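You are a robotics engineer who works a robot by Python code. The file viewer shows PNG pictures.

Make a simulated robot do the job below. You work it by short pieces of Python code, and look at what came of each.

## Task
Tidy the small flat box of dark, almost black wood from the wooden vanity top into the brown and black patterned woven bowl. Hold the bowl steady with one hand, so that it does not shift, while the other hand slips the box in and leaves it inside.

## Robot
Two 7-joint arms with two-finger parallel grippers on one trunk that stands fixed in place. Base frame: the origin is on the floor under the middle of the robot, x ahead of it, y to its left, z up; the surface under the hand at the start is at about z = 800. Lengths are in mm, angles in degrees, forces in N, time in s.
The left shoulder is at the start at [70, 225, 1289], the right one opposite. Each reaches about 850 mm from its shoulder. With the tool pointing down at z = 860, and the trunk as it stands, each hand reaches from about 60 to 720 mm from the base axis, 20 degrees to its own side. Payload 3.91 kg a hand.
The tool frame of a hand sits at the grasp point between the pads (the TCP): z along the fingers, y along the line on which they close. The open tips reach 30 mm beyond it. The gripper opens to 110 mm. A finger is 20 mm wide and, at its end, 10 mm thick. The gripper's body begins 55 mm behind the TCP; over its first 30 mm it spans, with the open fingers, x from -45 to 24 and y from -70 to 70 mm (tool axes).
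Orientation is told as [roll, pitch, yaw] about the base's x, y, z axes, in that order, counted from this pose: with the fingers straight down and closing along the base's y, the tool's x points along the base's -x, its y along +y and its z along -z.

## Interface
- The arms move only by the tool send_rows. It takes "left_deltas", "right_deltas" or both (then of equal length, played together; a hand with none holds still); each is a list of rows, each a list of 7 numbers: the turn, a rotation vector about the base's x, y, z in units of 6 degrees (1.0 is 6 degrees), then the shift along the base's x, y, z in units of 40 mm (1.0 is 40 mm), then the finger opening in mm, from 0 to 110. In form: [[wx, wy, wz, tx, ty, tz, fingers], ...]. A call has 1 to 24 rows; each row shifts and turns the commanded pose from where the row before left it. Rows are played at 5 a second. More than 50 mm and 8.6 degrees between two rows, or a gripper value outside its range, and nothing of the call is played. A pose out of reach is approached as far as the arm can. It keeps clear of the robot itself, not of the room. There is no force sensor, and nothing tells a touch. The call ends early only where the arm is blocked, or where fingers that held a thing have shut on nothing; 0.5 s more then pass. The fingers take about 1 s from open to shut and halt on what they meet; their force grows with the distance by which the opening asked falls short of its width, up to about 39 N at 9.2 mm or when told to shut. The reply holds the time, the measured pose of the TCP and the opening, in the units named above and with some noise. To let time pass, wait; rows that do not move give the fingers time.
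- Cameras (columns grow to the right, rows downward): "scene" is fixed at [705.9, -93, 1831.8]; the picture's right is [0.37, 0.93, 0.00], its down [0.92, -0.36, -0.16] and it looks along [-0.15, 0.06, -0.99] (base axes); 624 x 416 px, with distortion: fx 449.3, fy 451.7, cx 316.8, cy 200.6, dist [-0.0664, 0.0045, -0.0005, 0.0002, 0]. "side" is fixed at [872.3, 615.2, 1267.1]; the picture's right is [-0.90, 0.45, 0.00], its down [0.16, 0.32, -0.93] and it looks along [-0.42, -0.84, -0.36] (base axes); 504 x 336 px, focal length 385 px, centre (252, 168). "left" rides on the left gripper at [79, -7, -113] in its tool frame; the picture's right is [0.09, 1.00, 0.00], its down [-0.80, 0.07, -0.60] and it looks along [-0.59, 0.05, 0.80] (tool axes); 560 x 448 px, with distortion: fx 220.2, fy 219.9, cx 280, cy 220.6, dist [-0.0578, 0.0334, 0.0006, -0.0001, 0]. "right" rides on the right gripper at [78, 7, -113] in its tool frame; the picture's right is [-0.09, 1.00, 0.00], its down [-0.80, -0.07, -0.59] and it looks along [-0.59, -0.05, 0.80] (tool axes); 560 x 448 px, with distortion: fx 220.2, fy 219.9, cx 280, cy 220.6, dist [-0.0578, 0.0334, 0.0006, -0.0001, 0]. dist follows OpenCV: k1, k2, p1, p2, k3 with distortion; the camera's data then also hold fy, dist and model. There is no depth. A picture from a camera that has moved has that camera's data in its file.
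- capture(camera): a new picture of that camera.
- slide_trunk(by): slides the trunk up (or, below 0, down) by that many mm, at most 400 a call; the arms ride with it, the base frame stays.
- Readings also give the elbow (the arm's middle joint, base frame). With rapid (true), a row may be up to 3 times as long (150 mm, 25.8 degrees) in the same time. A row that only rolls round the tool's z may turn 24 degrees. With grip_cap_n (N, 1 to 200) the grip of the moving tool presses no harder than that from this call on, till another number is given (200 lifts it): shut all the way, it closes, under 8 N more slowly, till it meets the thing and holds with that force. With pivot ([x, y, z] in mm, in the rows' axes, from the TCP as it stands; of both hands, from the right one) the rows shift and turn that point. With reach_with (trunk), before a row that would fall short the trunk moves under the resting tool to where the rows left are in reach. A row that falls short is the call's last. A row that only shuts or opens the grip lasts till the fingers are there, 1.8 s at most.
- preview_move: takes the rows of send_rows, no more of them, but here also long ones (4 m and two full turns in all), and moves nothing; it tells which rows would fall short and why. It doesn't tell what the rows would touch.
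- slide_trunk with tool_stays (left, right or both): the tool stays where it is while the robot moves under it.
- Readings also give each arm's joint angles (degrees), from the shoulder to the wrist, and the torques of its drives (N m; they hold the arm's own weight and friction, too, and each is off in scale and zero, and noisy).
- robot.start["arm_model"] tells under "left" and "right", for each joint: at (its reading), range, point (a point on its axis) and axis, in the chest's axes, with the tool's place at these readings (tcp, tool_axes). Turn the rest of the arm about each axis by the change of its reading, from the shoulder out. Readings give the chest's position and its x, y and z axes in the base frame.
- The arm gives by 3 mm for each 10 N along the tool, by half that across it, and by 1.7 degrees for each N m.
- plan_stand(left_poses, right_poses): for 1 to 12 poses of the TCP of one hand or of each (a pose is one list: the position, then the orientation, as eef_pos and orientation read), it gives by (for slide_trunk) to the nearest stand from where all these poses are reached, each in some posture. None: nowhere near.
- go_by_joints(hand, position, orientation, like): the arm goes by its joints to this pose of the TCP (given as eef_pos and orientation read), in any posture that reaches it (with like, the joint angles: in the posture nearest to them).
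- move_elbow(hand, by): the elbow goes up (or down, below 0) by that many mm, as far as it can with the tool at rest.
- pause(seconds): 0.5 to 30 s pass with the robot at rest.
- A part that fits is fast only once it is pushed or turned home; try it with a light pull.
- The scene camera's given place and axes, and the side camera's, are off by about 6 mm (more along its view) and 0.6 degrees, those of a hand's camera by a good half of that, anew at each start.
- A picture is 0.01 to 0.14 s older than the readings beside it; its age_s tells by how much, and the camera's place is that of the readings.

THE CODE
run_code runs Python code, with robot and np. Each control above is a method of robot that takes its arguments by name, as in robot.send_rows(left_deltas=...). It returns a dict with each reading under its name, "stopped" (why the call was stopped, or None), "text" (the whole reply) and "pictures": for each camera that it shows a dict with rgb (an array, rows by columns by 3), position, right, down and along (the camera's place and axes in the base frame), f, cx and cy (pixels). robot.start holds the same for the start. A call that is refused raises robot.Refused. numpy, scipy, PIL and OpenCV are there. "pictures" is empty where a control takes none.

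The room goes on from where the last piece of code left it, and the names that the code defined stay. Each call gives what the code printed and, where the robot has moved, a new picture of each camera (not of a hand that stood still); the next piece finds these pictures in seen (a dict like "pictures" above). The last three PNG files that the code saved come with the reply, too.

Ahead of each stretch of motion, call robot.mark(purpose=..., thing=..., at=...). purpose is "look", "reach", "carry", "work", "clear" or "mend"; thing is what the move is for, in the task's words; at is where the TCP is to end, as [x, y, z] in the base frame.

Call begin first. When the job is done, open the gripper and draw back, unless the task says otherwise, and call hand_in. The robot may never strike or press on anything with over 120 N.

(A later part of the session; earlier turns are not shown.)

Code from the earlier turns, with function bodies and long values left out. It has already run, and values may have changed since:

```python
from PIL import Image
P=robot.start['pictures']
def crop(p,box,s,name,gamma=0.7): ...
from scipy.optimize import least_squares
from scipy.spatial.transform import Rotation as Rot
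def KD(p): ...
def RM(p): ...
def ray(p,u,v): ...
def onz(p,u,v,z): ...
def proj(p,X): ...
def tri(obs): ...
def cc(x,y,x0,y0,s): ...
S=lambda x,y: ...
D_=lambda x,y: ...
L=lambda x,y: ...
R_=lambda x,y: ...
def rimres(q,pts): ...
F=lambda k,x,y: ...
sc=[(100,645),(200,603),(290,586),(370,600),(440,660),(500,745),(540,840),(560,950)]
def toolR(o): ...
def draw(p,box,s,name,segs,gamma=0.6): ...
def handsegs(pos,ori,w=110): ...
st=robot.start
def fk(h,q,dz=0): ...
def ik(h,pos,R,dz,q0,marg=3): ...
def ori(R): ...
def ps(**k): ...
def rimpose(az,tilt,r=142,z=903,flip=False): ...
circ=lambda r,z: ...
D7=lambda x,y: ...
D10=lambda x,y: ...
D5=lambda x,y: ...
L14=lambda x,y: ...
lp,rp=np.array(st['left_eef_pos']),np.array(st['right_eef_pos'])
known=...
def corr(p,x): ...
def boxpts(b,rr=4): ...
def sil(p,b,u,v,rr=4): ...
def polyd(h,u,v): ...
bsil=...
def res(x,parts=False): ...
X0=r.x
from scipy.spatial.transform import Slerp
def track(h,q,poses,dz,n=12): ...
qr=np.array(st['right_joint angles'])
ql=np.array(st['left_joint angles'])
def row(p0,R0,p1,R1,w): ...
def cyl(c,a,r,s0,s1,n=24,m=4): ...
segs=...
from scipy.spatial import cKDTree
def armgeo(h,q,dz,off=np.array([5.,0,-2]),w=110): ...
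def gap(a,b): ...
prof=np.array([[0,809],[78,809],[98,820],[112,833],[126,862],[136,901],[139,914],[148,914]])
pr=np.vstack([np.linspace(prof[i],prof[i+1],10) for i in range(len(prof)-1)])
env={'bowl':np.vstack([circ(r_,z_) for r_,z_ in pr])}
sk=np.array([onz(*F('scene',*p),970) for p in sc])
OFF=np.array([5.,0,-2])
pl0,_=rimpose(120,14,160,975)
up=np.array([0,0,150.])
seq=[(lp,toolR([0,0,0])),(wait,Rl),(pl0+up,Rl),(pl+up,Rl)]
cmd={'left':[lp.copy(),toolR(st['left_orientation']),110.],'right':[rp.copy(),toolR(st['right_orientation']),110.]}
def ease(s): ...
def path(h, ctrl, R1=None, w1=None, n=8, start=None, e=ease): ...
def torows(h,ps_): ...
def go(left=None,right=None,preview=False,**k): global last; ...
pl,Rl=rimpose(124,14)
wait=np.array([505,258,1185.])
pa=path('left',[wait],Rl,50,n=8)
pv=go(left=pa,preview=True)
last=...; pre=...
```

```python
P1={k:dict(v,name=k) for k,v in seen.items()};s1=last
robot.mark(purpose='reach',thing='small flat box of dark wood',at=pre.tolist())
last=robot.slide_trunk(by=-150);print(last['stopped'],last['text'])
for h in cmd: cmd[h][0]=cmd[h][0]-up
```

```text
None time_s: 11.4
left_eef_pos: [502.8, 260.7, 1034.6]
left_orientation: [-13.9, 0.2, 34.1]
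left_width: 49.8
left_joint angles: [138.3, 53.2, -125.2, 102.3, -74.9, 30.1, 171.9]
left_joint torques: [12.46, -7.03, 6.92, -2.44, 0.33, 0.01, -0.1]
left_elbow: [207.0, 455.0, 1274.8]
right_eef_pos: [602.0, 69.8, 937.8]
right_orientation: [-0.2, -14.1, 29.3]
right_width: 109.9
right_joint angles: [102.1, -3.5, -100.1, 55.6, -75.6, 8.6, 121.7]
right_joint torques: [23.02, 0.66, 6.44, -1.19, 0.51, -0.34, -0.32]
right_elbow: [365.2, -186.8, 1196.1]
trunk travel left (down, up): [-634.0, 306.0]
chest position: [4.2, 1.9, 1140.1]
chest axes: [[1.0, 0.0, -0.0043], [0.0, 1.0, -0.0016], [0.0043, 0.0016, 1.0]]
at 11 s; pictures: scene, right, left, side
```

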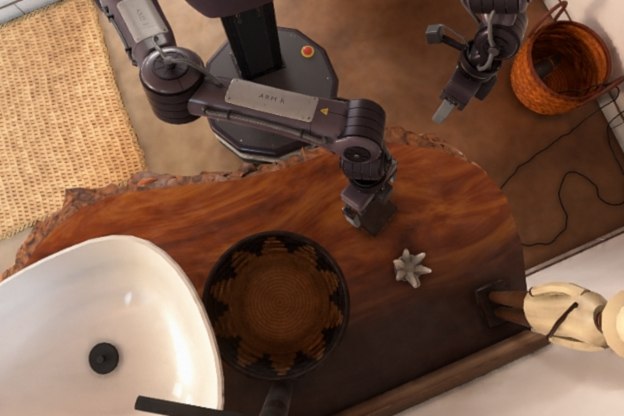

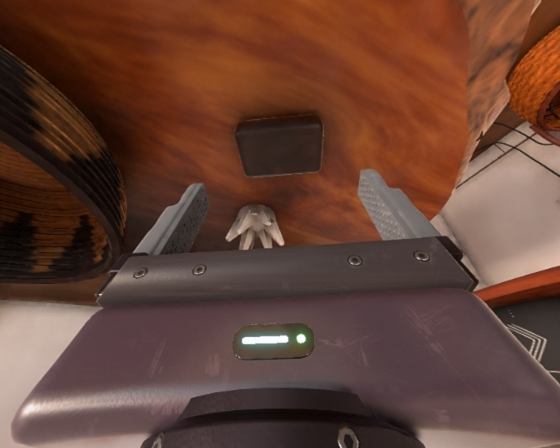

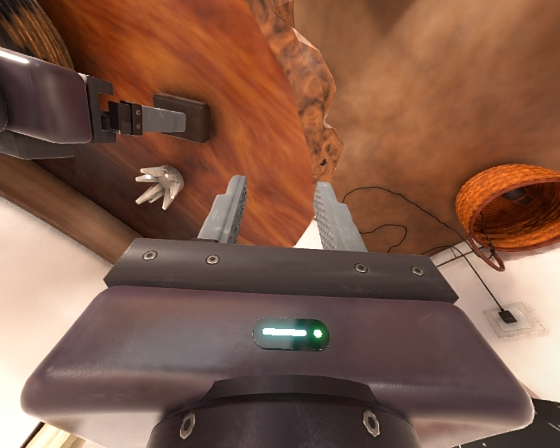

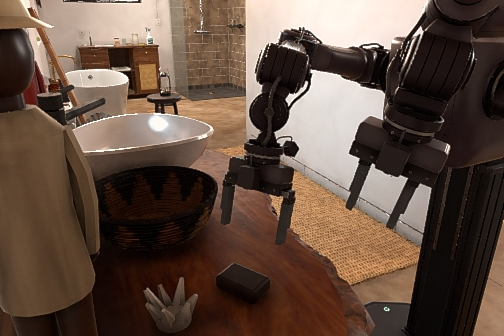

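```python
P2={k:dict(v,name=k) for k,v in seen.items()};s2=last
def boxsegs(b,col=(0,255,0)):
    c=boxpts(b,0);return [(c[[i,j]],col) for i in range(8) for j in range(i) if bin(i^j).count('1')==1]
draw(corr(P2['right'],X0),(220,100,340,190),9,'a.png',boxsegs(X0[34:41]))
draw(corr(P1['right'],X0),(230,55,330,130),10,'b.png',boxsegs(X0[34:41]))
draw(corr(P2['side'],X0),(190,170,320,320),7,'c.png',boxsegs(X0[34:41])+handsegs(s2['right_eef_pos'],s2['right_orientation']))
```

```text
at 11 s; pictures: a.png, b.png, c.png
```

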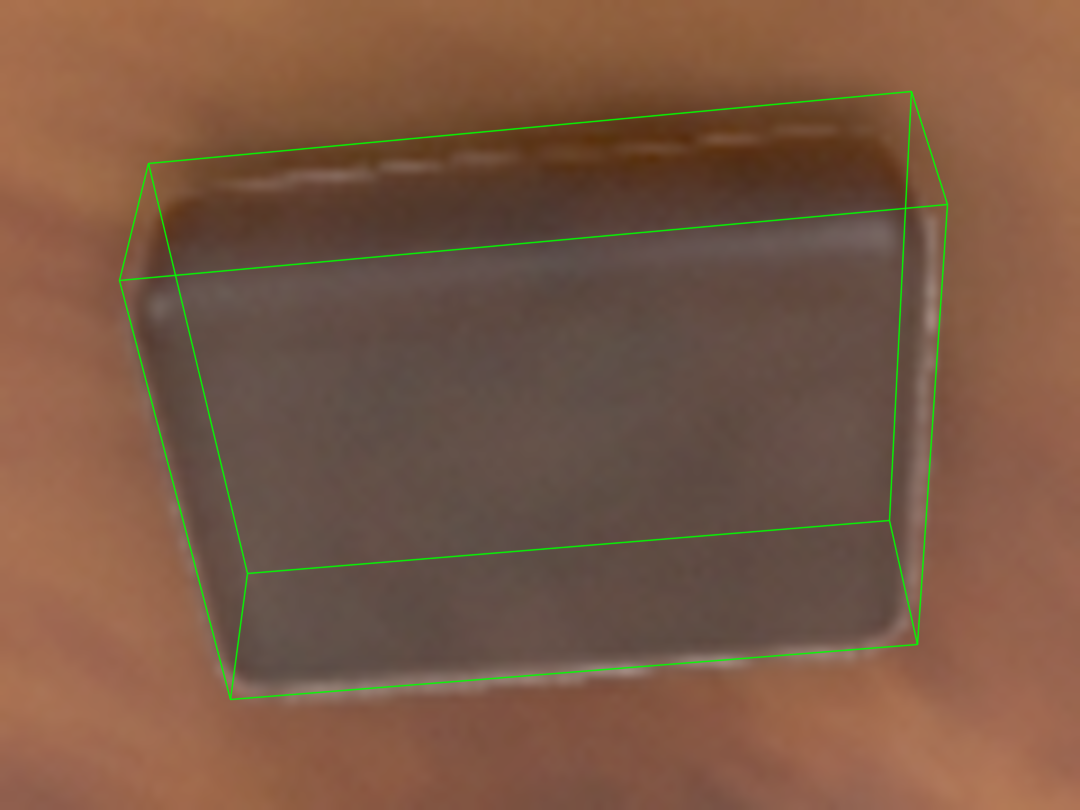

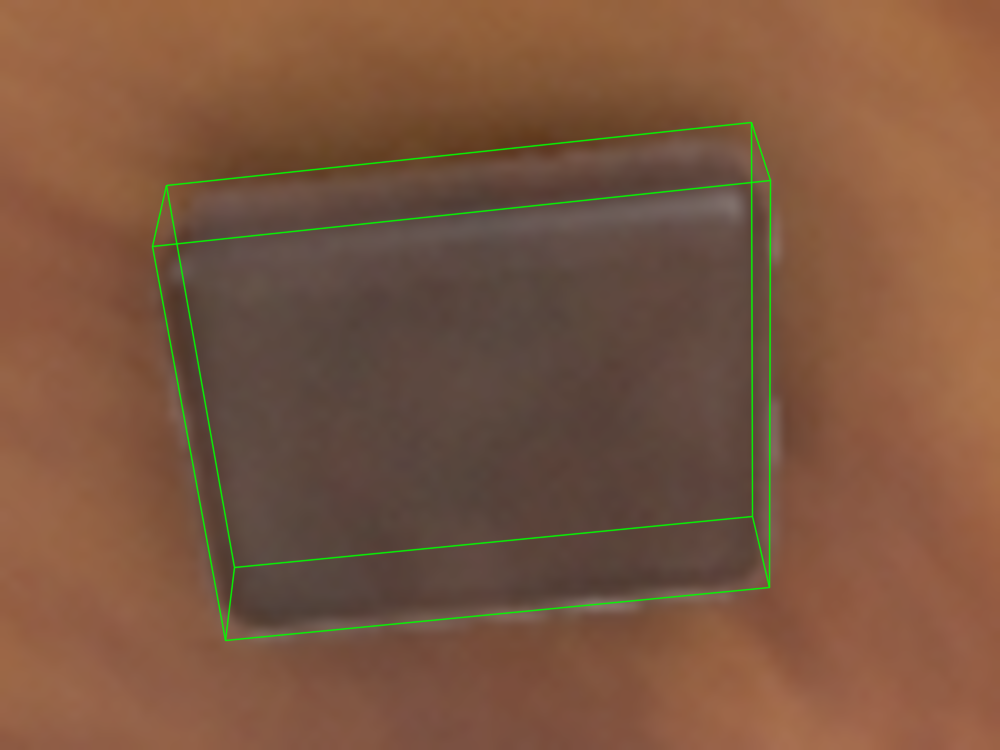

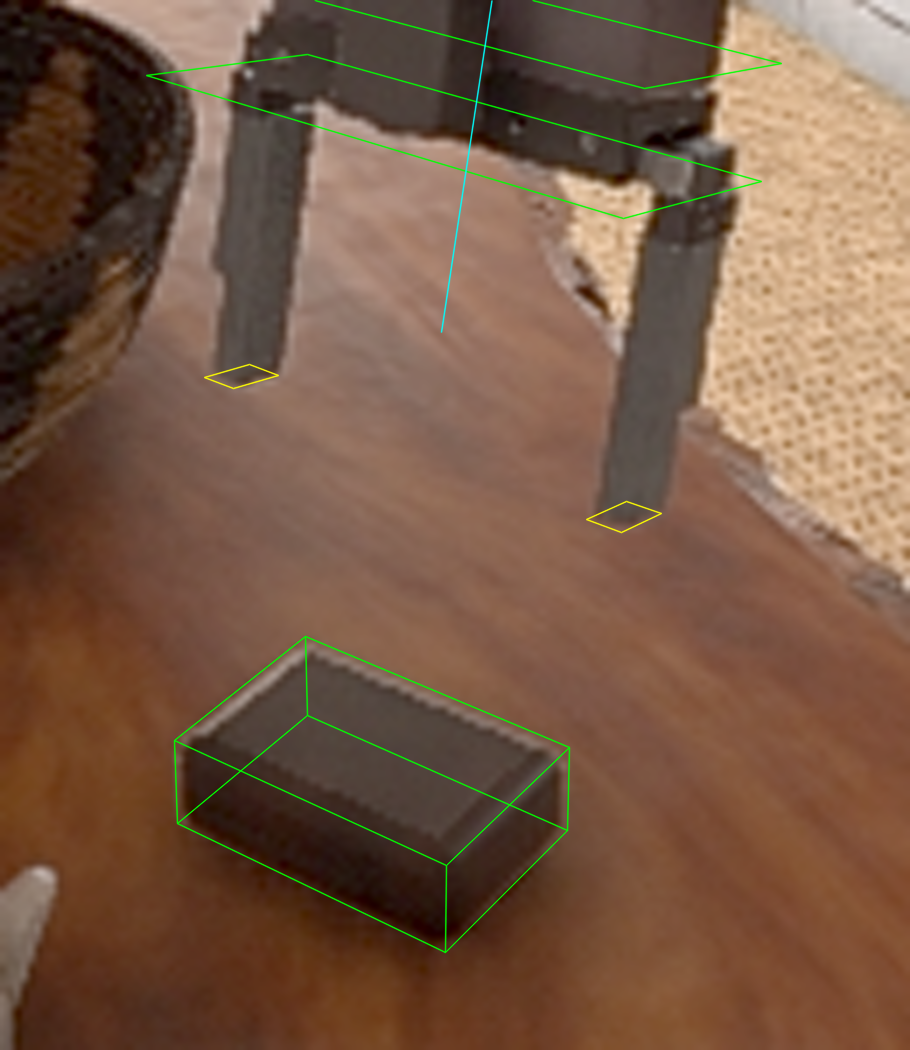

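```python
A9=lambda x,y:(P2['right'],*cc(x,y,220,100,9));B10=lambda x,y:(P1['right'],*cc(x,y,230,55,10));C7=lambda x,y:(P2['side'],*cc(x,y,190,170,7))
bsil+=[A9(*a) for a in[(330,173),(730,136),(934,300),(922,520),(700,664),(350,694),(190,530),(152,380)]]+[B10(*a) for a in[(300,188),(650,145),(775,240),(775,450),(600,605),(350,628),(190,470),(170,340)]]
for sg,a in((-1,(248,375)),(1,(632,514))): known.append((C7(*a),np.array(s2['right_eef_pos'])+toolR(s2['right_orientation'])@[0,sg*60,30]))
r=least_squares(res,X0,loss='soft_l1');X1=r.x
print(np.round(X1[:24].reshape(4,6),2));print(np.round(X1[24:34],1),np.round(X1[34:],1));print(np.round(np.sqrt(np.diag(np.linalg.inv(r.jac.T@r.jac)))[24:],1))
b=X1[34:41]
Rp=toolR([0,-14,b[2]]);fw=np.array([np.cos(np.radians(b[2])),np.sin(np.radians(b[2])),0])
grasp=np.array([b[0],b[1],max(b[5],801)+35.5])-5*fw;print(grasp)
pa=path('right',[grasp],Rp,n=8);print(go(right=pa,preview=True))
q,e=ik('right',grasp-OFF,Rp,-150,np.array(s2['right_joint angles']),1);print(np.round(q),gap(armgeo('right',q,-150),env))
```

```text
[[-0.97  4.14  0.51 -0.4  -0.19 -0.22]
 [-0.8  -0.69 -5.09  0.13  0.22  0.22]
 [ 0.03  0.21 -0.73 -0.02  0.   -0.  ]
 [-1.5  -0.25  3.64  0.38  0.11 -0.15]]
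[ 729.4 -190.1  809.6  143.   909.9  136.7  901.6  112.   833.6  -88.7] [630.5  85.2  29.3  87.1  57.5 803.7 830.2]
[1.2 1.4 2.4 0.6 1.4 0.7 1.6 0.6 1.6 0.2 1.  1.1 0.5 0.7 0.8 1.5 1.3]
[626.13479091  82.7739053  839.16401036]
every row is in reach
[  92.  -12. -108.   39.  -66.   10.  116.] [(71, 'body', 'bowl'), (87, 'fing', 'bowl'), (112, 'neck', 'bowl')]
at 11 s; pictures: scene, side
```

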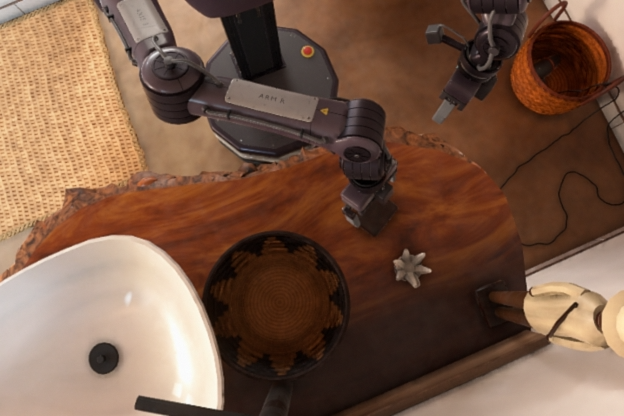

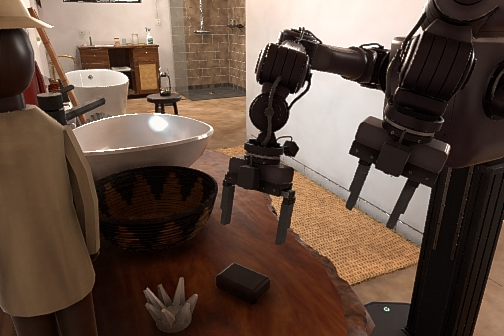

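```python
grasp[2]=838.5
pa=path('right',[grasp],Rp,n=8)
robot.mark(purpose='reach',thing='small flat box of dark wood',at=grasp.tolist())
go(right=pa+[[grasp,Rp,110.],[grasp,Rp,0.]],grip_cap_n=30);
```

```text
None
time_s: 17.1
left_eef_pos: [503.3, 259.8, 1035.8]
left_orientation: [-13.9, 0.3, 34.1]
left_width: 49.8
left_joint angles: [138.2, 53.1, -125.1, 102.2, -74.9, 30.2, 172.0]
left_joint torques: [13.34, -7.75, 6.73, -2.64, 0.24, 0.05, -0.16]
left_elbow: [207.0, 455.0, 1274.8]
right_eef_pos: [626.4, 82.5, 839.3]
right_orientation: [-0.1, -13.8, 29.3]
right_width: 0.1
right_joint angles: [92.7, -12.0, -110.2, 40.2, -65.3, 11.1, 117.4]
right_joint torques: [24.18, -0.54, 5.3, -1.13, 0.41, -0.34, -0.28]
right_elbow: [359.0, -141.0, 1142.7]
right joints allow a turn about the tool's z of: [120.0, -320.0]
trunk travel left (down, up): [-634.0, 306.0]
chest position: [4.6, 2.2, 1139.8]
chest axes: [[1.0, 0.0, -0.0047], [0.0, 1.0, -0.0019], [0.0047, 0.0019, 1.0]]
at 17 s; pictures: scene, right, side
```

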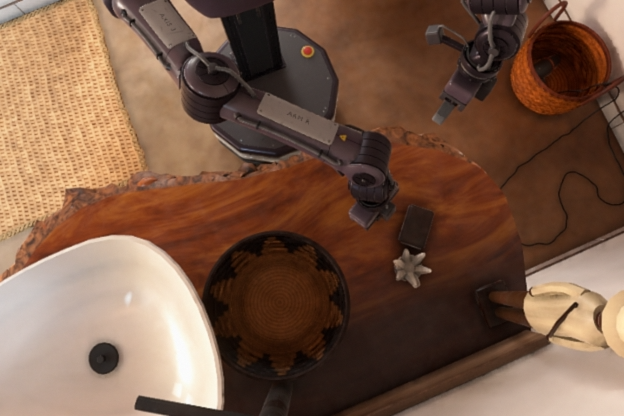

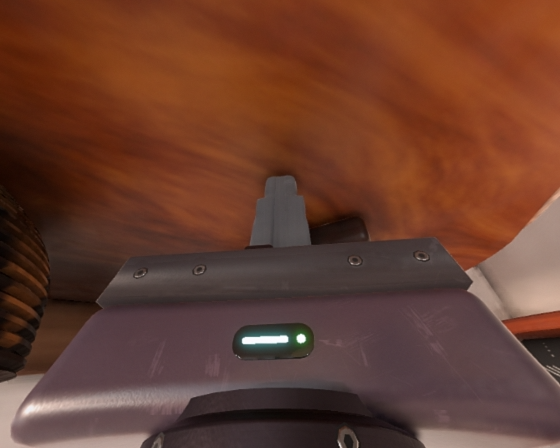

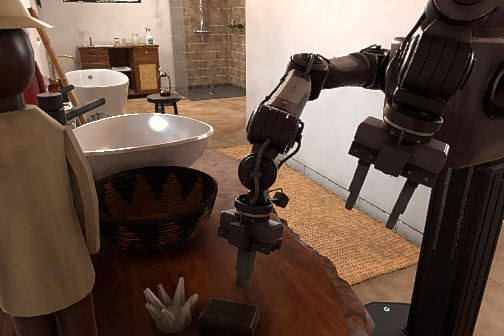

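```python
P3={k:dict(v,name=k) for k,v in seen.items()};s3=last
P3['left']=dict(robot.capture(camera='left')['pictures']['left'],name='left')
def pair(k,box,s,name,A,B):
    draw(A[k],box,s,'t1.png',[]);draw(B[k],box,s,'t2.png',[])
    Image.fromarray(np.hstack([np.array(Image.open('t1.png')),np.array(Image.open('t2.png'))])).save(name)
    import os;os.remove('t1.png');os.remove('t2.png')
pair('scene',(340,180,450,300),6,'a.png',P,P3)
draw(P3['side'],(130,250,280,336),8,'b.png',[])
draw(P3['left'],(90,80,280,240),6,'c.png',[])
```

```text
at 17 s; pictures: a.png, b.png, c.png
```

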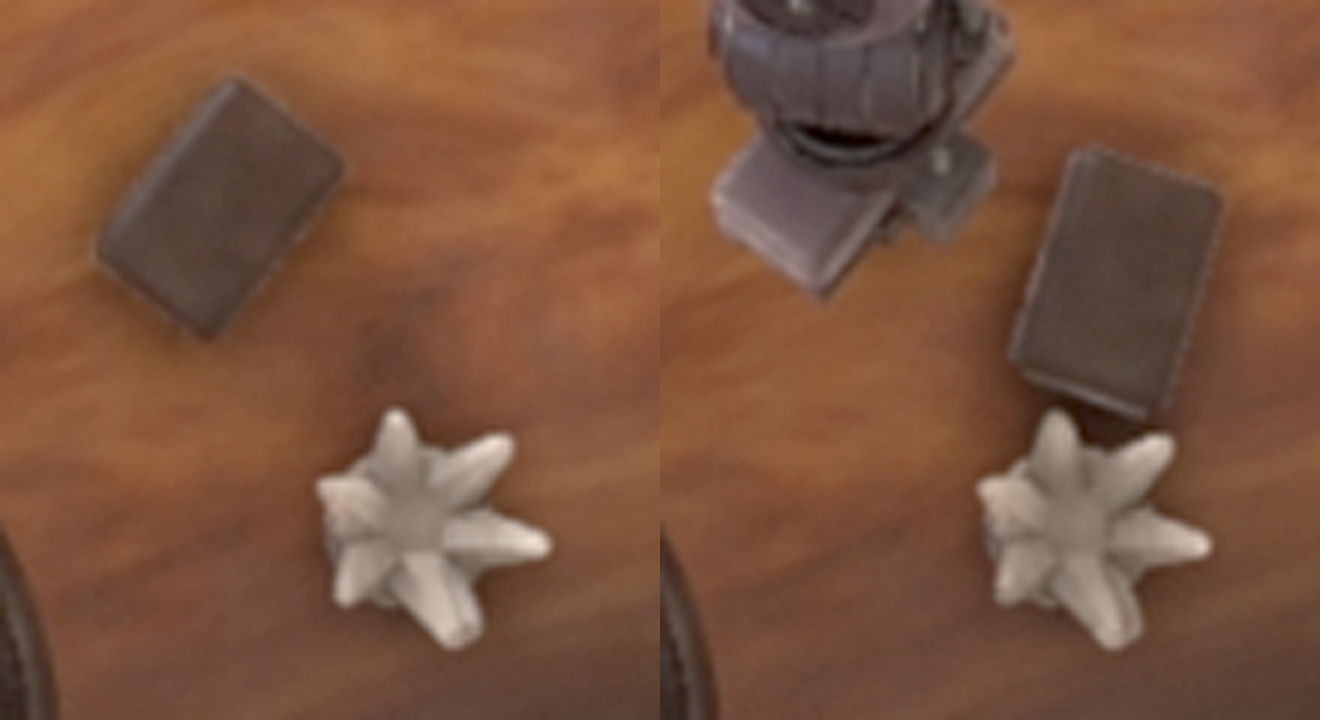

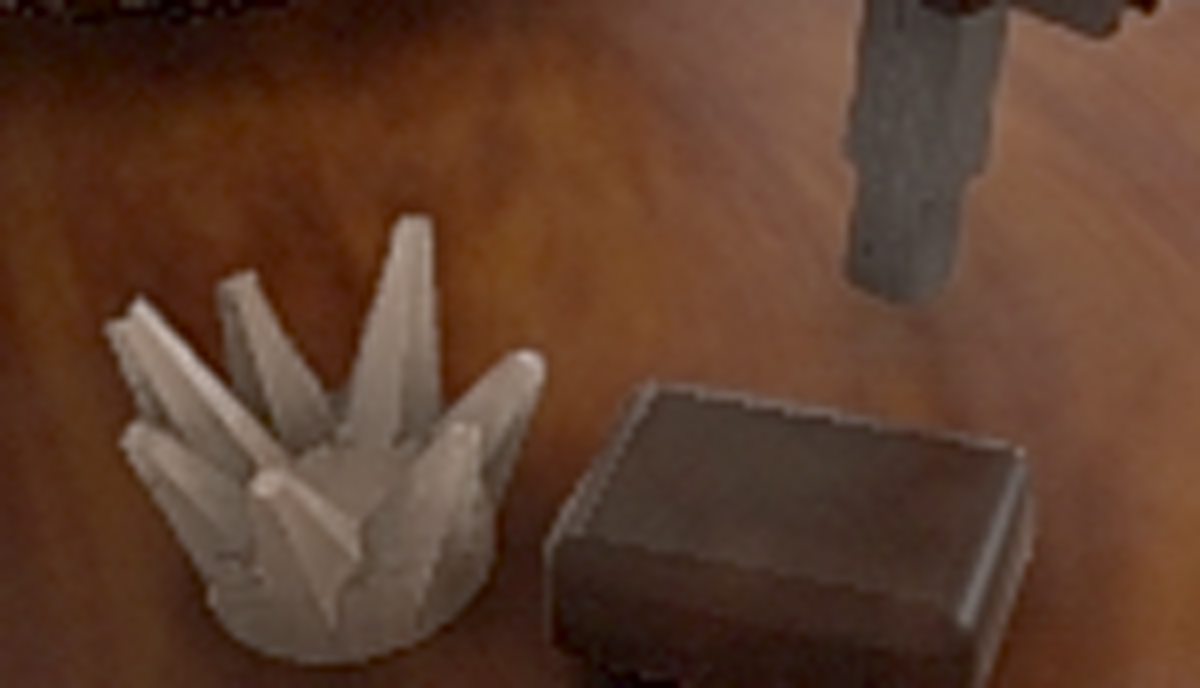

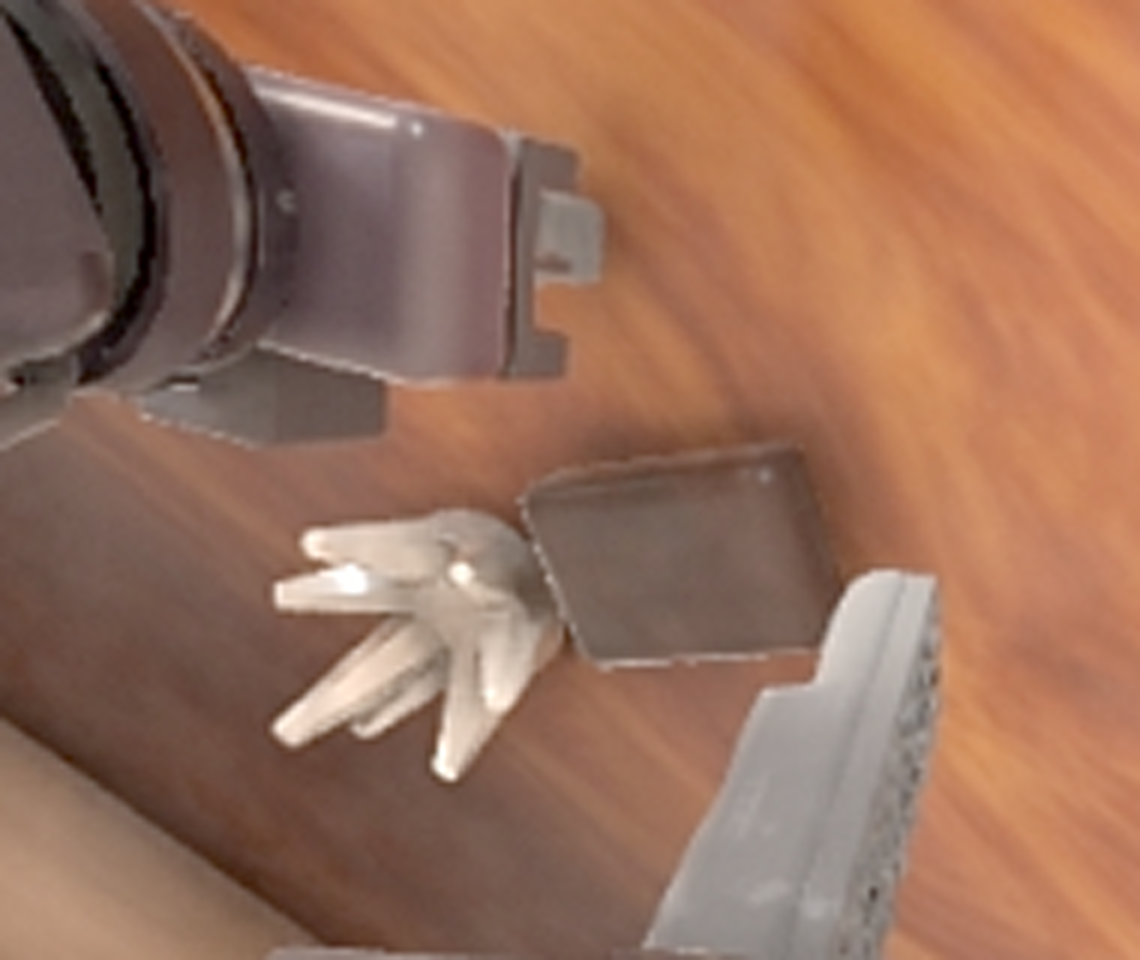

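```python
S3=lambda x,y:(P3['scene'],*cc(x-660,y,340,180,6));D3=lambda x,y:(P3['side'],*cc(x,y,130,250,8));L3=lambda x,y:(P3['left'],*cc(x,y,90,80,6))
ob=[S3(*a) for a in[(1120,153),(1190,180),(1215,240),(1180,350),(1120,410),(1050,383),(1020,315),(1055,200)]]+[D3(*a) for a in[(740,396),(950,436),(600,455),(546,590),(1033,510),(1008,610)]]+[L3(*a) for a in[(600,465),(720,448),(815,495),(832,560),(770,654),(660,663),(565,610),(535,540)]]
def rb(y): return np.array([sil(corr(p,X1),np.r_[y,X1[37:41]],u,v) for p,u,v in ob])
r=least_squares(rb,[690,155,55]);print(r.x,np.round(r.fun,1));b2=np.r_[r.x,X1[37:41]]
cr=lambda o:(corr(o[0],X1),o[1],o[2])
for o in ([S3(1056,415),D3(525,355),L3(312,543)],[S3(1165,443),D3(462,428),L3(497,703)],[S3(990,490),D3(415,218),L3(283,595)],[S3(1205,547),D3(265,482),L3(447,770)],[S3(1115,638),D3(135,305),L3(285,737)]):
    print(tri([cr(a) for a in o]))
yaw=b2[2]
for tilt in(20,25,30,35,40):
    print(tilt,'right, leaning across the narrow side',ps(right_poses=[[b2[0]-10,b2[1]-6,838,0,-tilt,32]]),'left',ps(left_poses=[[b2[0]-8,b2[1]+5,838,0,-tilt,yaw-90]]))
for tilt in(0,10,15): print(tilt,ps(left_poses=[[b2[0]-3,b2[1]+2,838,0,-tilt,yaw-90]]))
```

```text
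[689.06375006 158.95702717  49.04045644] [ 0.3 -0.1 -0.1 -0.4  0.8  0.3  0.7  0.9 -0.6 -0.8 -0.1  0.3 -0.3 -0.2 -0.4  0.3  0.2 -0.2 -0.1  0.4 -1.1 -0.9]
(array([728.23545428, 100.39031746, 855.93291177]), [array([-2.8,  2.3]), array([ -1.8, -10. ]), array([13.7,  3.9])])
(array([750.39265761, 141.53231907, 854.62026489]), [array([0.2, 0.1]), array([0.7, 0.8]), array([-1.1, -0.1])])
(array([744.68719957,  79.46392727, 866.41530569]), [array([3.2, 0.4]), array([-1.7, -2.4]), array([ 1.3, -4.1])])
(array([789.13010675, 139.1549386 , 855.05856101]), [array([-0.2, -0.1]), array([0.3, 0.6]), array([-0.5,  0.3])])
(array([804.33901885,  94.8751623 , 869.65184922]), [array([ 0.4, -0.6]), array([-0.6,  0.7]), array([-0.9, -0.5])])
20 right, leaning across the narrow side by: None left by: -100.0
25 right, leaning across the narrow side by: None left by: -100.0
30 right, leaning across the narrow side by: -100.0 left by: -100.0
35 right, leaning across the narrow side by: -100.0 left by: -100.0
40 right, leaning across the narrow side by: -100.0 left by: -100.0
0 by: 0.0
10 by: -100.0
15 by: -100.0
at 17 s; pictures: scene, side
```

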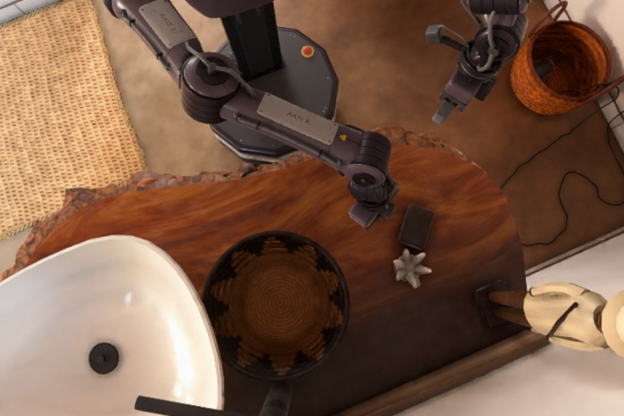

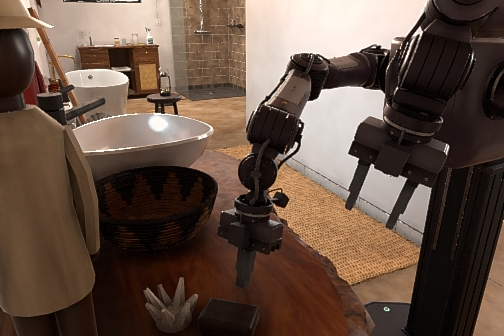

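```python
def tbox(pos,o,lo,hi,col):
    R=toolR(o);c=np.array([[x,y,z] for x in(lo[0],hi[0]) for y in(lo[1],hi[1]) for z in(lo[2],hi[2])])@R.T+pos
    return [(c[[i,j]],col) for i in range(8) for j in range(i) if bin(i^j).count('1')==1]
def hs(s,h):
    pos=np.array(s[h+'_eef_pos']);o=s[h+'_orientation'];R=toolR(o);y=-7 if h=='left' else 7
    return tbox(pos,o,(-22,-55,-100),(22,55,-55),(0,255,0))+[((pos+R@[79,y,-113])[None],(255,0,0))]+[(np.array([pos+R@[0,y,z],pos+R@[110,y,z]]),(0,255,255)) for z in(-100,-120,-140)]
draw(corr(P3['scene'],X1),(410,0,540,130),8,'a.png',hs(s3,'left'))
draw(corr(P3['side'],X1),(205,150,315,295),7,'b.png',hs(s3,'right'),0.5)
draw(corr(P3['left'],X1),(0,0,220,200),5,'c.png',hs(s3,'right'),0.6)
# least tilt at which the left hand reaches points in the bowl
e148=np.array([np.cos(np.radians(148)),np.sin(np.radians(148)),0]);C=X1[24:26]
for dz in(-150,-220):
  for rad in(30,40,50,60,70,80):
    for tilt in range(10,50):
        q,e=ik('left',np.r_[C,846]+rad*e148-OFF,toolR([0,-tilt,-32]),dz,np.array([90,-21,-110,22,-60,20,100.]),1)
        if e<0.5: print(dz,rad,tilt,np.round(q));break
```

```text
-150 30 37 [ 73. -22. -52.  17. -37. -35.  56.]
-150 40 36 [ 79. -22. -79.  17. -47. -16.  84.]
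-150 50 34 [  86.  -21. -108.   25.  -47.    3.  110.]
-150 60 31 [  87.  -21. -108.   24.  -50.    4.  110.]
-150 70 28 [  89.  -22. -115.   26.  -51.   10.  116.]
-150 80 26 [  88.  -21. -108.   26.  -56.    6.  111.]
-220 30 38 [  92.  -22. -106.   24.  -48.    4.  111.]
-220 40 35 [  93.  -22. -107.   24.  -51.    6.  112.]
-220 50 32 [  98.  -22. -121.   30.  -48.   18.  125.]
-220 60 30 [  95.  -21. -105.   25.  -57.    8.  111.]
-220 70 27 [  97.  -22. -114.   28.  -57.   16.  118.]
-220 80 24 [ 103.  -22. -128.   35.  -49.   28.  132.]
at 17 s; pictures: a.png, b.png, c.png
```

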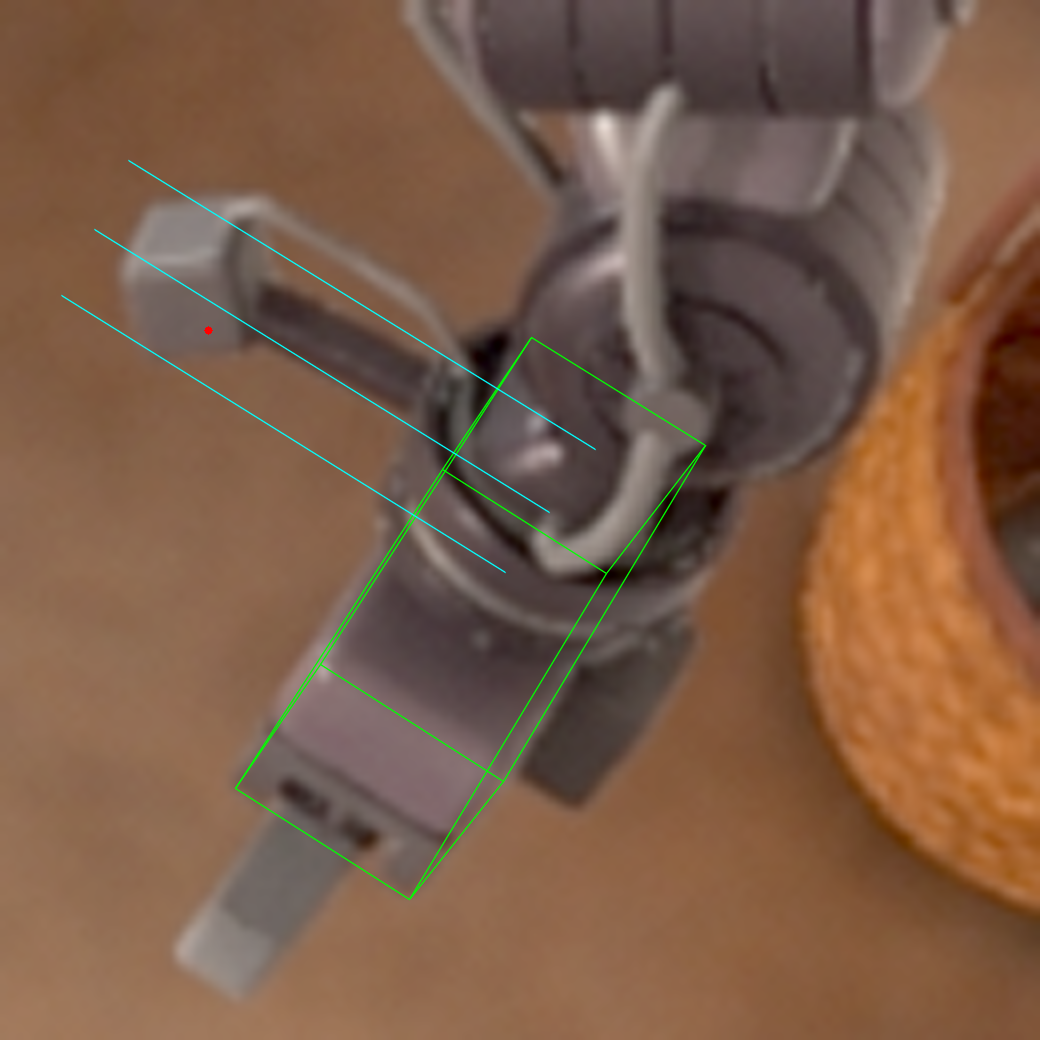

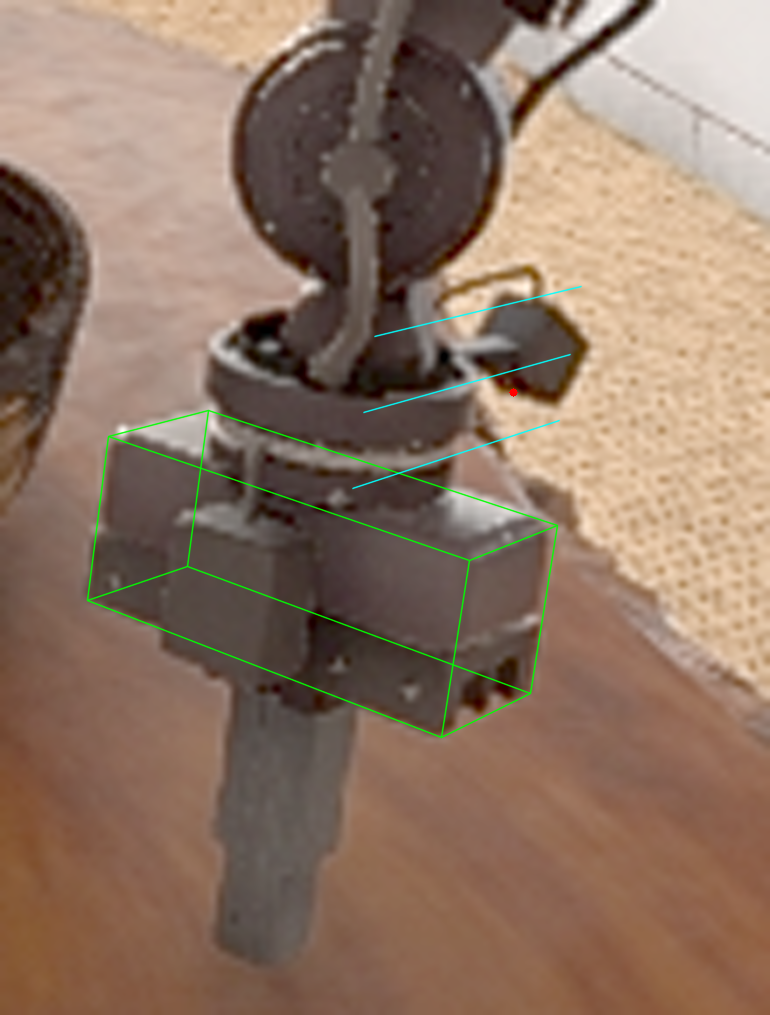

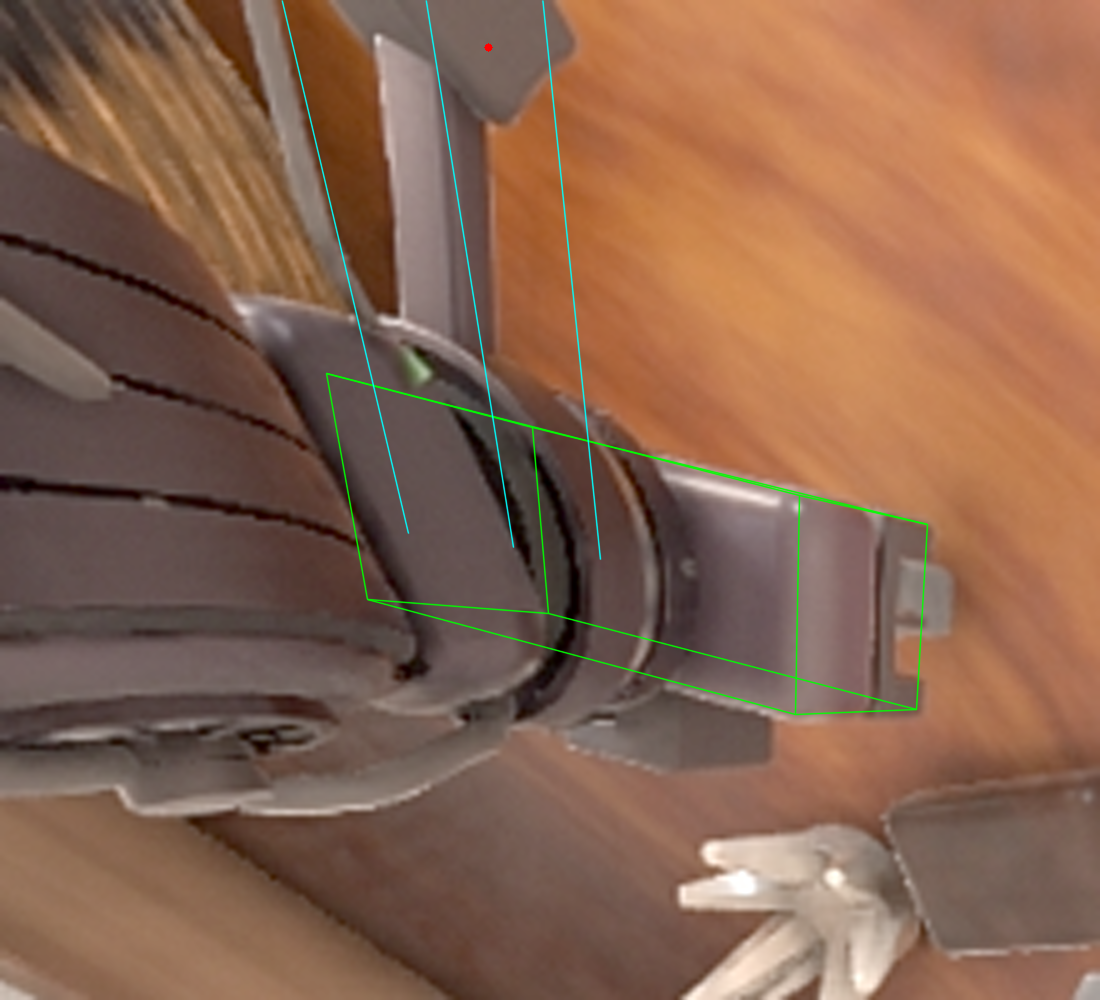

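```python
def bx(lo,hi,st_=11):
    g=[np.linspace(lo[i],hi[i],max(2,int((hi[i]-lo[i])/st_)+1)) for i in range(3)]
    return np.array(np.meshgrid(*g)).reshape(3,-1).T
def armgeo(h,q,dz=-150,off=OFF,w=110,held=None):
    tcp,R,pts,ax=fk(h,q,dz);pts=pts+off;tcp=tcp+off;sg=1 if h=='left' else -1
    T=lambda X:tcp+np.array(X,float)@R.T
    g={'m6':cyl(pts[5],sg*ax[5],34,-25,56,m=6),'m5':cyl(pts[4],-sg*ax[4],42,-20,55,m=6),'neck':cyl(tcp,-R[:,2],34,100,200,m=8)}
    d=pts[4]-pts[3];g['fore']=cyl(pts[3],d,48,0,np.linalg.norm(d)-40,m=14)
    g['body']=[T(bx((-24,-57,-100),(24,57,-55))),T(bx((-45,-17,-100),(-24,17,-55)))]
    g['cam']=[T(bx((66,-22,-140),(104,22,-104))),T(bx((30,-12,-135),(66,12,-115)))]
    g['fing']=[T(bx((-10,w/2,-55),(10,w/2+14,30))),T(bx((-10,-w/2-14,-55),(10,-w/2,30)))]
    if held is not None: g['box']=[T(held)]
    return {k:np.vstack(v) for k,v in g.items()}
outer=np.array([[149,912],[145,885],[136,860],[118,830],[80,804]])
pr2=np.vstack([pr]+[np.linspace(outer[i],outer[i+1],6) for i in range(4)])
env['bowl']=np.vstack([circ(r_,z_)[::2] for r_,z_ in pr2])
env['orn']=np.vstack(cyl(np.array([768,108,803.]),np.array([0,0,1.]),31,0,30)+cyl(np.array([768,108,803.]),np.array([0,0,1.]),42,45,75))
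print('front edge',[np.round(onz(*cr(F('scene',*p)),803)) for p in[(420,468),(570,455),(700,425)]])
def fwd(y): return np.array([np.cos(np.radians(y)),np.sin(np.radians(y)),0])
TL=14;yl=b2[2]-90;RLp=toolR([0,-TL,yl]);gL=np.r_[b2[:2],838.5]-5*fwd(yl);preL=gL-95*RLp[:,2]
psi=0;mid=np.array([500,-135,838.5]);RLs=toolR([0,-TL,psi]);sL=mid-5*fwd(psi)
RRp=toolR([0,-14,psi]);gR=mid-5*fwd(psi);waitR=np.array([462,-315,1010.])
pl,Rl=rimpose(124,14);pl0=pl-70*Rl[:,2]
RRb=toolR([0,-14,20]);bR=np.array([722,-196,845.])
held=(bx((-44,-29,-35),(44,29,-8))+[5,0,0])@toolR([0,-14,0])
def sim(name,qs,left=None,right=None,hl=None,hr=None,ws=None):
    n=len(left or right);worst={'arms':(999,),'L':(999,),'R':(999,)};em=0
    for i in range(n):
        for h,pp in(('left',left),('right',right)):
            if pp: qs[h],e=ik(h,pp[i][0]-OFF,pp[i][1],-150,qs[h],.2);em=max(em,e);qs[h+'w']=pp[i][2]
        gl=armgeo('left',qs['left'],w=qs['leftw'],held=hl);gr=armgeo('right',qs['right'],w=qs['rightw'],held=hr)
        worst['arms']=min(worst['arms'],gap(gl,gr)[0]+(i,))
        if left: worst['L']=min(worst['L'],gap(gl,env)[0]+(i,))
        if right: worst['R']=min(worst['R'],gap(gr,env)[0]+(i,))
    print(name,'err',round(em,1),worst,np.round(qs['left']),np.round(qs['right']))
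def now(): return {'left':np.array(last['left_joint angles']),'right':np.array(last['right_joint angles']),'leftw':last['left_width'],'rightw':last['right_width']}
qs=now()
r1_=path('right',[[560,60,990],[470,-100,1010],waitR],RRp,85,n=16)
l1_=path('left',[[600,260,1030],preL],RLp,85,n=16)
sim('1',qs,l1_,r1_)
l2_=path('left',[gL],n=7,start=l1_[-1]);sim('2',qs,l2_)
l3_=path('left',[gL+[-30,20,90],[480,60,930],sL+[-15,0,90],sL],RLs,57,n=16,start=[gL,RLp,57]);sim('3',qs,l3_,hl=held)
l4_=path('left',[sL+[-25,0,170],pl0+[-60,20,50],pl0],Rl,50,n=12,start=[sL,RLs,80]);sim('4',qs,l4_)
l5_=path('left',[pl],w1=12,n=5,start=l4_[-1]);sim('5',qs,l5_)
r2_=path('right',[gR+[-30,-10,150],gR],n=12,start=r1_[-1]);sim('6',qs,None,r2_)
r3_=path('right',[gR+[-25,-60,170],[560,-230,1050],bR+[-25,-5,190],bR],RRb,57,n=20,start=[gR,RRp,57]);sim('7',qs,None,r3_,hr=held)
print(go(l1_,r1_,preview=True))
```

```text
front edge [array([ 388., -341.,  803.]), array([ 429., -205.,  803.]), array([448., -82., 803.])]
1 err 0.0 {'arms': (99, 'fing', 'body', 3), 'L': (71, 'fing', 'orn', 15), 'R': (44, 'fing', 'sink', 15)} [ 117.   18. -139.   66.  -46.   37.  105.] [ 139.   66. -123.  116.  -84.   12.  137.]
2 err 0.0 {'arms': (414, 'm5', 'body', 6), 'L': (36, 'body', 'orn', 6), 'R': (999,)} [ 104.   13. -140.   56.  -40.   33.  106.] [ 139.   66. -123.  116.  -84.   12.  137.]
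3 err 0.0 {'arms': (75, 'body', 'fing', 13), 'L': (15, 'box', 'orn', 1), 'R': (999,)} [  96.  -14. -106.   67.  -74.   -2.  172.] [ 139.   66. -123.  116.  -84.   12.  137.]
4 err 23.4 {'arms': (70, 'body', 'fing', 2), 'L': (36, 'fing', 'bowl', 11), 'R': (999,)} [ 102.  -12. -100.   29.  -81.   20.  167.] [ 139.   66. -123.  116.  -84.   12.  137.]
5 err 0.0 {'arms': (157, 'cam', 'fing', 4), 'L': (1, 'fing', 'bowl', 4), 'R': (999,)} [  95.  -19. -109.   18.  -73.   26.  167.] [ 139.   66. -123.  116.  -84.   12.  137.]
6 err 0.0 {'arms': (46, 'cam', 'body', 8), 'L': (999,), 'R': (46, 'fing', 'sink', 0)} [  95.  -19. -109.   18.  -73.   26.  167.] [ 110.   32. -123.  108.  -60.   -4.  164.]
7 err 0.0 {'arms': (30, 'cam', 'body', 8), 'L': (999,), 'R': (1, 'box', 'bowl', 19)} [  95.  -19. -109.   18.  -73.   26.  167.] [  98.    9. -134.   38.  -50.   33.  113.]
every row is in reach
at 17 s; pictures: scene, side
```

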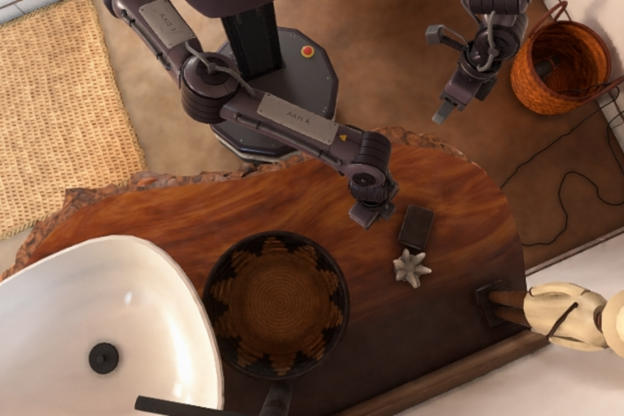

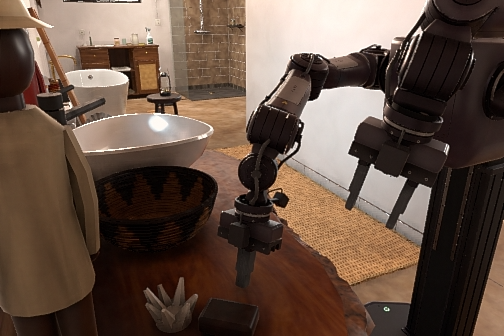

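```python
def lagrot(pp,R0,R1,pw=2.0):
    sl=Slerp([0,1],Rot.from_matrix([R0,R1]));n=len(pp)
    return [[p[0],sl(float(np.clip(ease((i+1)/n)**pw,0,1))).as_matrix(),p[2]] for i,p in enumerate(pp)]
psi=-3;mid=np.array([525,-118,838.5]);RLs=toolR([0,-TL,psi]);sL=mid-5*fwd(psi)
RRp=toolR([0,-14,psi]);gR=mid-5*fwd(psi);waitR=np.array([472,-285,1000.])
pl,Rl=rimpose(122,14);pl0=pl-70*Rl[:,2]
qs=now()
r1_=path('right',[[560,60,980],[480,-100,1000],waitR],RRp,85,n=16)
l1_=path('left',[[600,260,1030],preL],RLp,85,n=16)
sim('1',qs,l1_,r1_)
l2_=path('left',[gL],n=7,start=l1_[-1]);sim('2',qs,l2_)
l3_=path('left',[gL+[-35,25,90],[500,60,930],sL+[-15,0,90],sL],RLs,57,n=16,start=[gL,RLp,57]);sim('3',qs,l3_,hl=held)
l4_=lagrot(path('left',[sL+[-15,0,150],pl0+[-50,10,30],pl0],Rl,50,n=12,start=[sL,RLs,80]),RLs,Rl,2.5);sim('4',qs,l4_)
l5_=path('left',[pl],w1=12,n=5,start=l4_[-1]);sim('5',qs,l5_)
r2_=path('right',[gR+[-30,-10,130],gR],n=12,start=r1_[-1]);sim('6',qs,None,r2_)
r3_=path('right',[gR+[-60,-80,160],[550,-240,1060],bR+[-25,-10,190],bR],RRb,57,n=20,start=[gR,RRp,57]);sim('7',qs,None,r3_[:-4],hr=held)
print(go(l1_+l2_,r1_+[r1_[-1]]*7,preview=True))
ll=l1_[3::4]+l2_[-1:]+l3_[3::4]+l4_[2::3]+l5_[-1:];rr_=r1_[3::4]+[r1_[-1]]*10
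rr_+=r2_[3::4]+r3_[3::4];ll+=[ll[-1]]*8
print(go(ll,rr_,preview=True))
```

```text
1 err 0.0 {'arms': (99, 'fing', 'body', 3), 'L': (71, 'fing', 'orn', 15), 'R': (51, 'fing', 'sink', 15)} [ 117.   18. -139.   66.  -46.   37.  105.] [ 131.   61. -115.  115.  -84.   10.  145.]
2 err 0.0 {'arms': (383, 'm5', 'body', 5), 'L': (36, 'body', 'orn', 6), 'R': (999,)} [ 104.   13. -140.   56.  -40.   33.  106.] [ 131.   61. -115.  115.  -84.   10.  145.]
3 err 0.0 {'arms': (62, 'body', 'fing', 13), 'L': (16, 'box', 'orn', 0), 'R': (999,)} [ 103.  -13. -117.   69.  -64.    8.  172.] [ 131.   61. -115.  115.  -84.   10.  145.]
4 err 0.0 {'arms': (58, 'body', 'fing', 2), 'L': (34, 'fing', 'bowl', 5), 'R': (999,)} [ 106.  -12. -113.   33.  -74.   33.  172.] [ 131.   61. -115.  115.  -84.   10.  145.]
5 err 0.0 {'arms': (133, 'cam', 'fing', 4), 'L': (1, 'fing', 'bowl', 4), 'R': (999,)} [  97.  -18. -119.   23.  -68.   34.  172.] [ 131.   61. -115.  115.  -84.   10.  145.]
6 err 0.0 {'arms': (27, 'cam', 'body', 8), 'L': (999,), 'R': (40, 'body', 'bowl', 10)} [  97.  -18. -119.   23.  -68.   34.  172.] [ 105.   28. -118.  101.  -64.   -4.  164.]
7 err 0.0 {'arms': (34, 'cam', 'm6', 0), 'L': (999,), 'R': (24, 'box', 'bowl', 6)} [  97.  -18. -119.   23.  -68.   34.  172.] [ 103.   14. -127.   44.  -59.   29.  111.]
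every row is in reach
every row is in reach
at 17 s; pictures: scene, side
```

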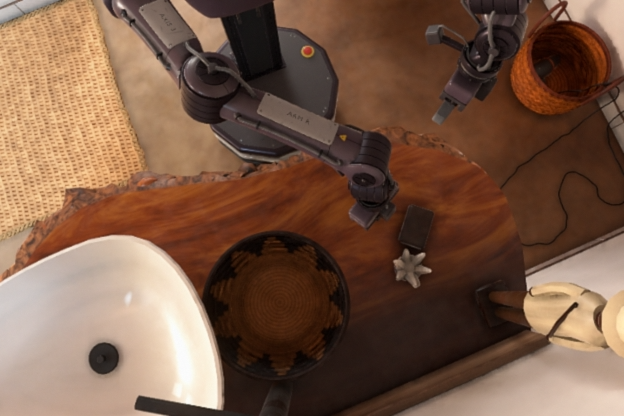

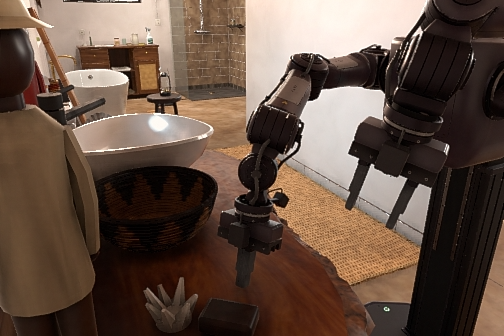

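```python
waitR=np.array([472,-295,1000.])
r1_=path('right',[[560,60,980],[480,-100,1000],waitR],RRp,85,n=16)
robot.mark(purpose='mend',thing='small flat box of dark wood',at=preL.tolist())
go(l1_,r1_);
```

```text
None
time_s: 21.5
left_eef_pos: [666.3, 179.2, 930.2]
left_orientation: [-0.2, -14.0, -40.5]
left_width: 83.7
left_joint angles: [113.1, 21.5, -128.4, 63.7, -56.2, 31.2, 97.9]
left_joint torques: [20.27, -0.83, 5.08, -3.08, 0.28, -0.01, -0.14]
left_elbow: [336.7, 319.7, 1240.3]
right_eef_pos: [473.8, -294.6, 999.3]
right_orientation: [-0.2, -13.8, -2.7]
right_width: 84.9
right_joint angles: [138.1, 60.6, -124.7, 115.4, -80.0, 12.1, 143.4]
right_joint torques: [13.16, -5.02, 8.51, -1.86, 0.26, -0.35, -0.28]
right_elbow: [185.1, -478.5, 1253.3]
left joints allow a turn about the tool's z of: [280.0, -90.0]
right joints allow a turn about the tool's z of: [30.0, -320.0]
trunk travel left (down, up): [-634.0, 306.0]
chest position: [4.2, -0.7, 1139.5]
chest axes: [[1.0, 0.0, -0.0046], [0.0, 1.0, 0.0006], [0.0046, -0.0006, 1.0]]
at 21 s; pictures: scene, right, left, side
```

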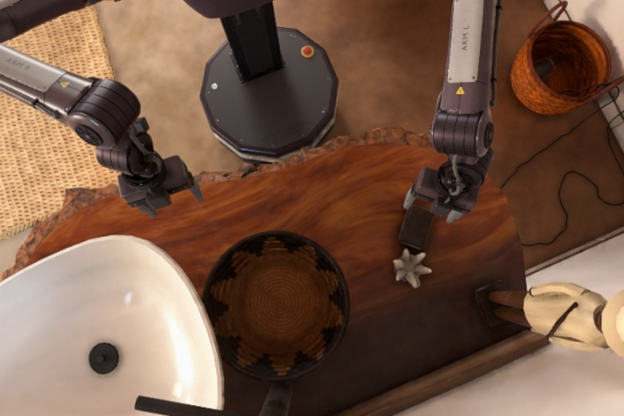

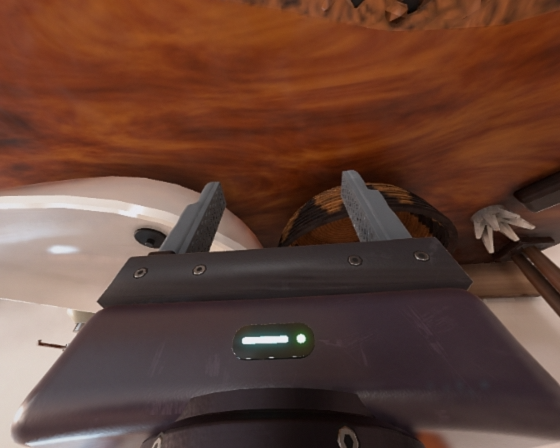

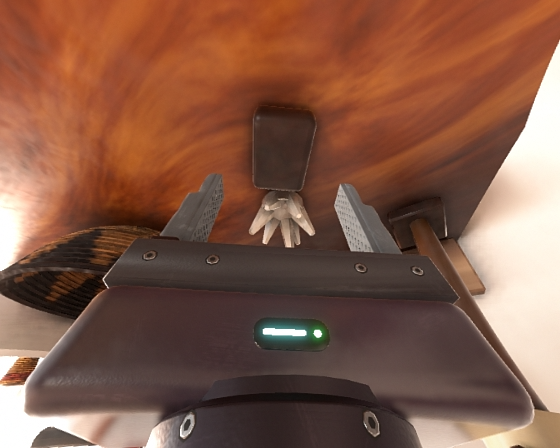

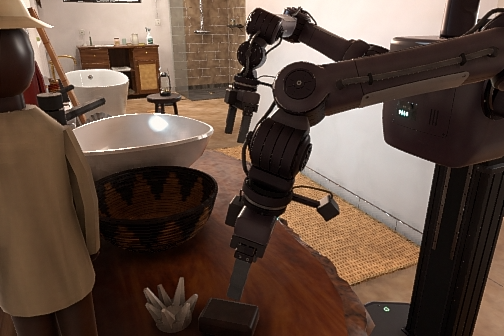

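```python
P4={k:dict(v,name=k) for k,v in seen.items()};s4=last
draw(corr(P4['left'],X1),(230,90,340,210),8,'a.png',boxsegs(b2))
```

```text
at 21 s; pictures: a.png
```

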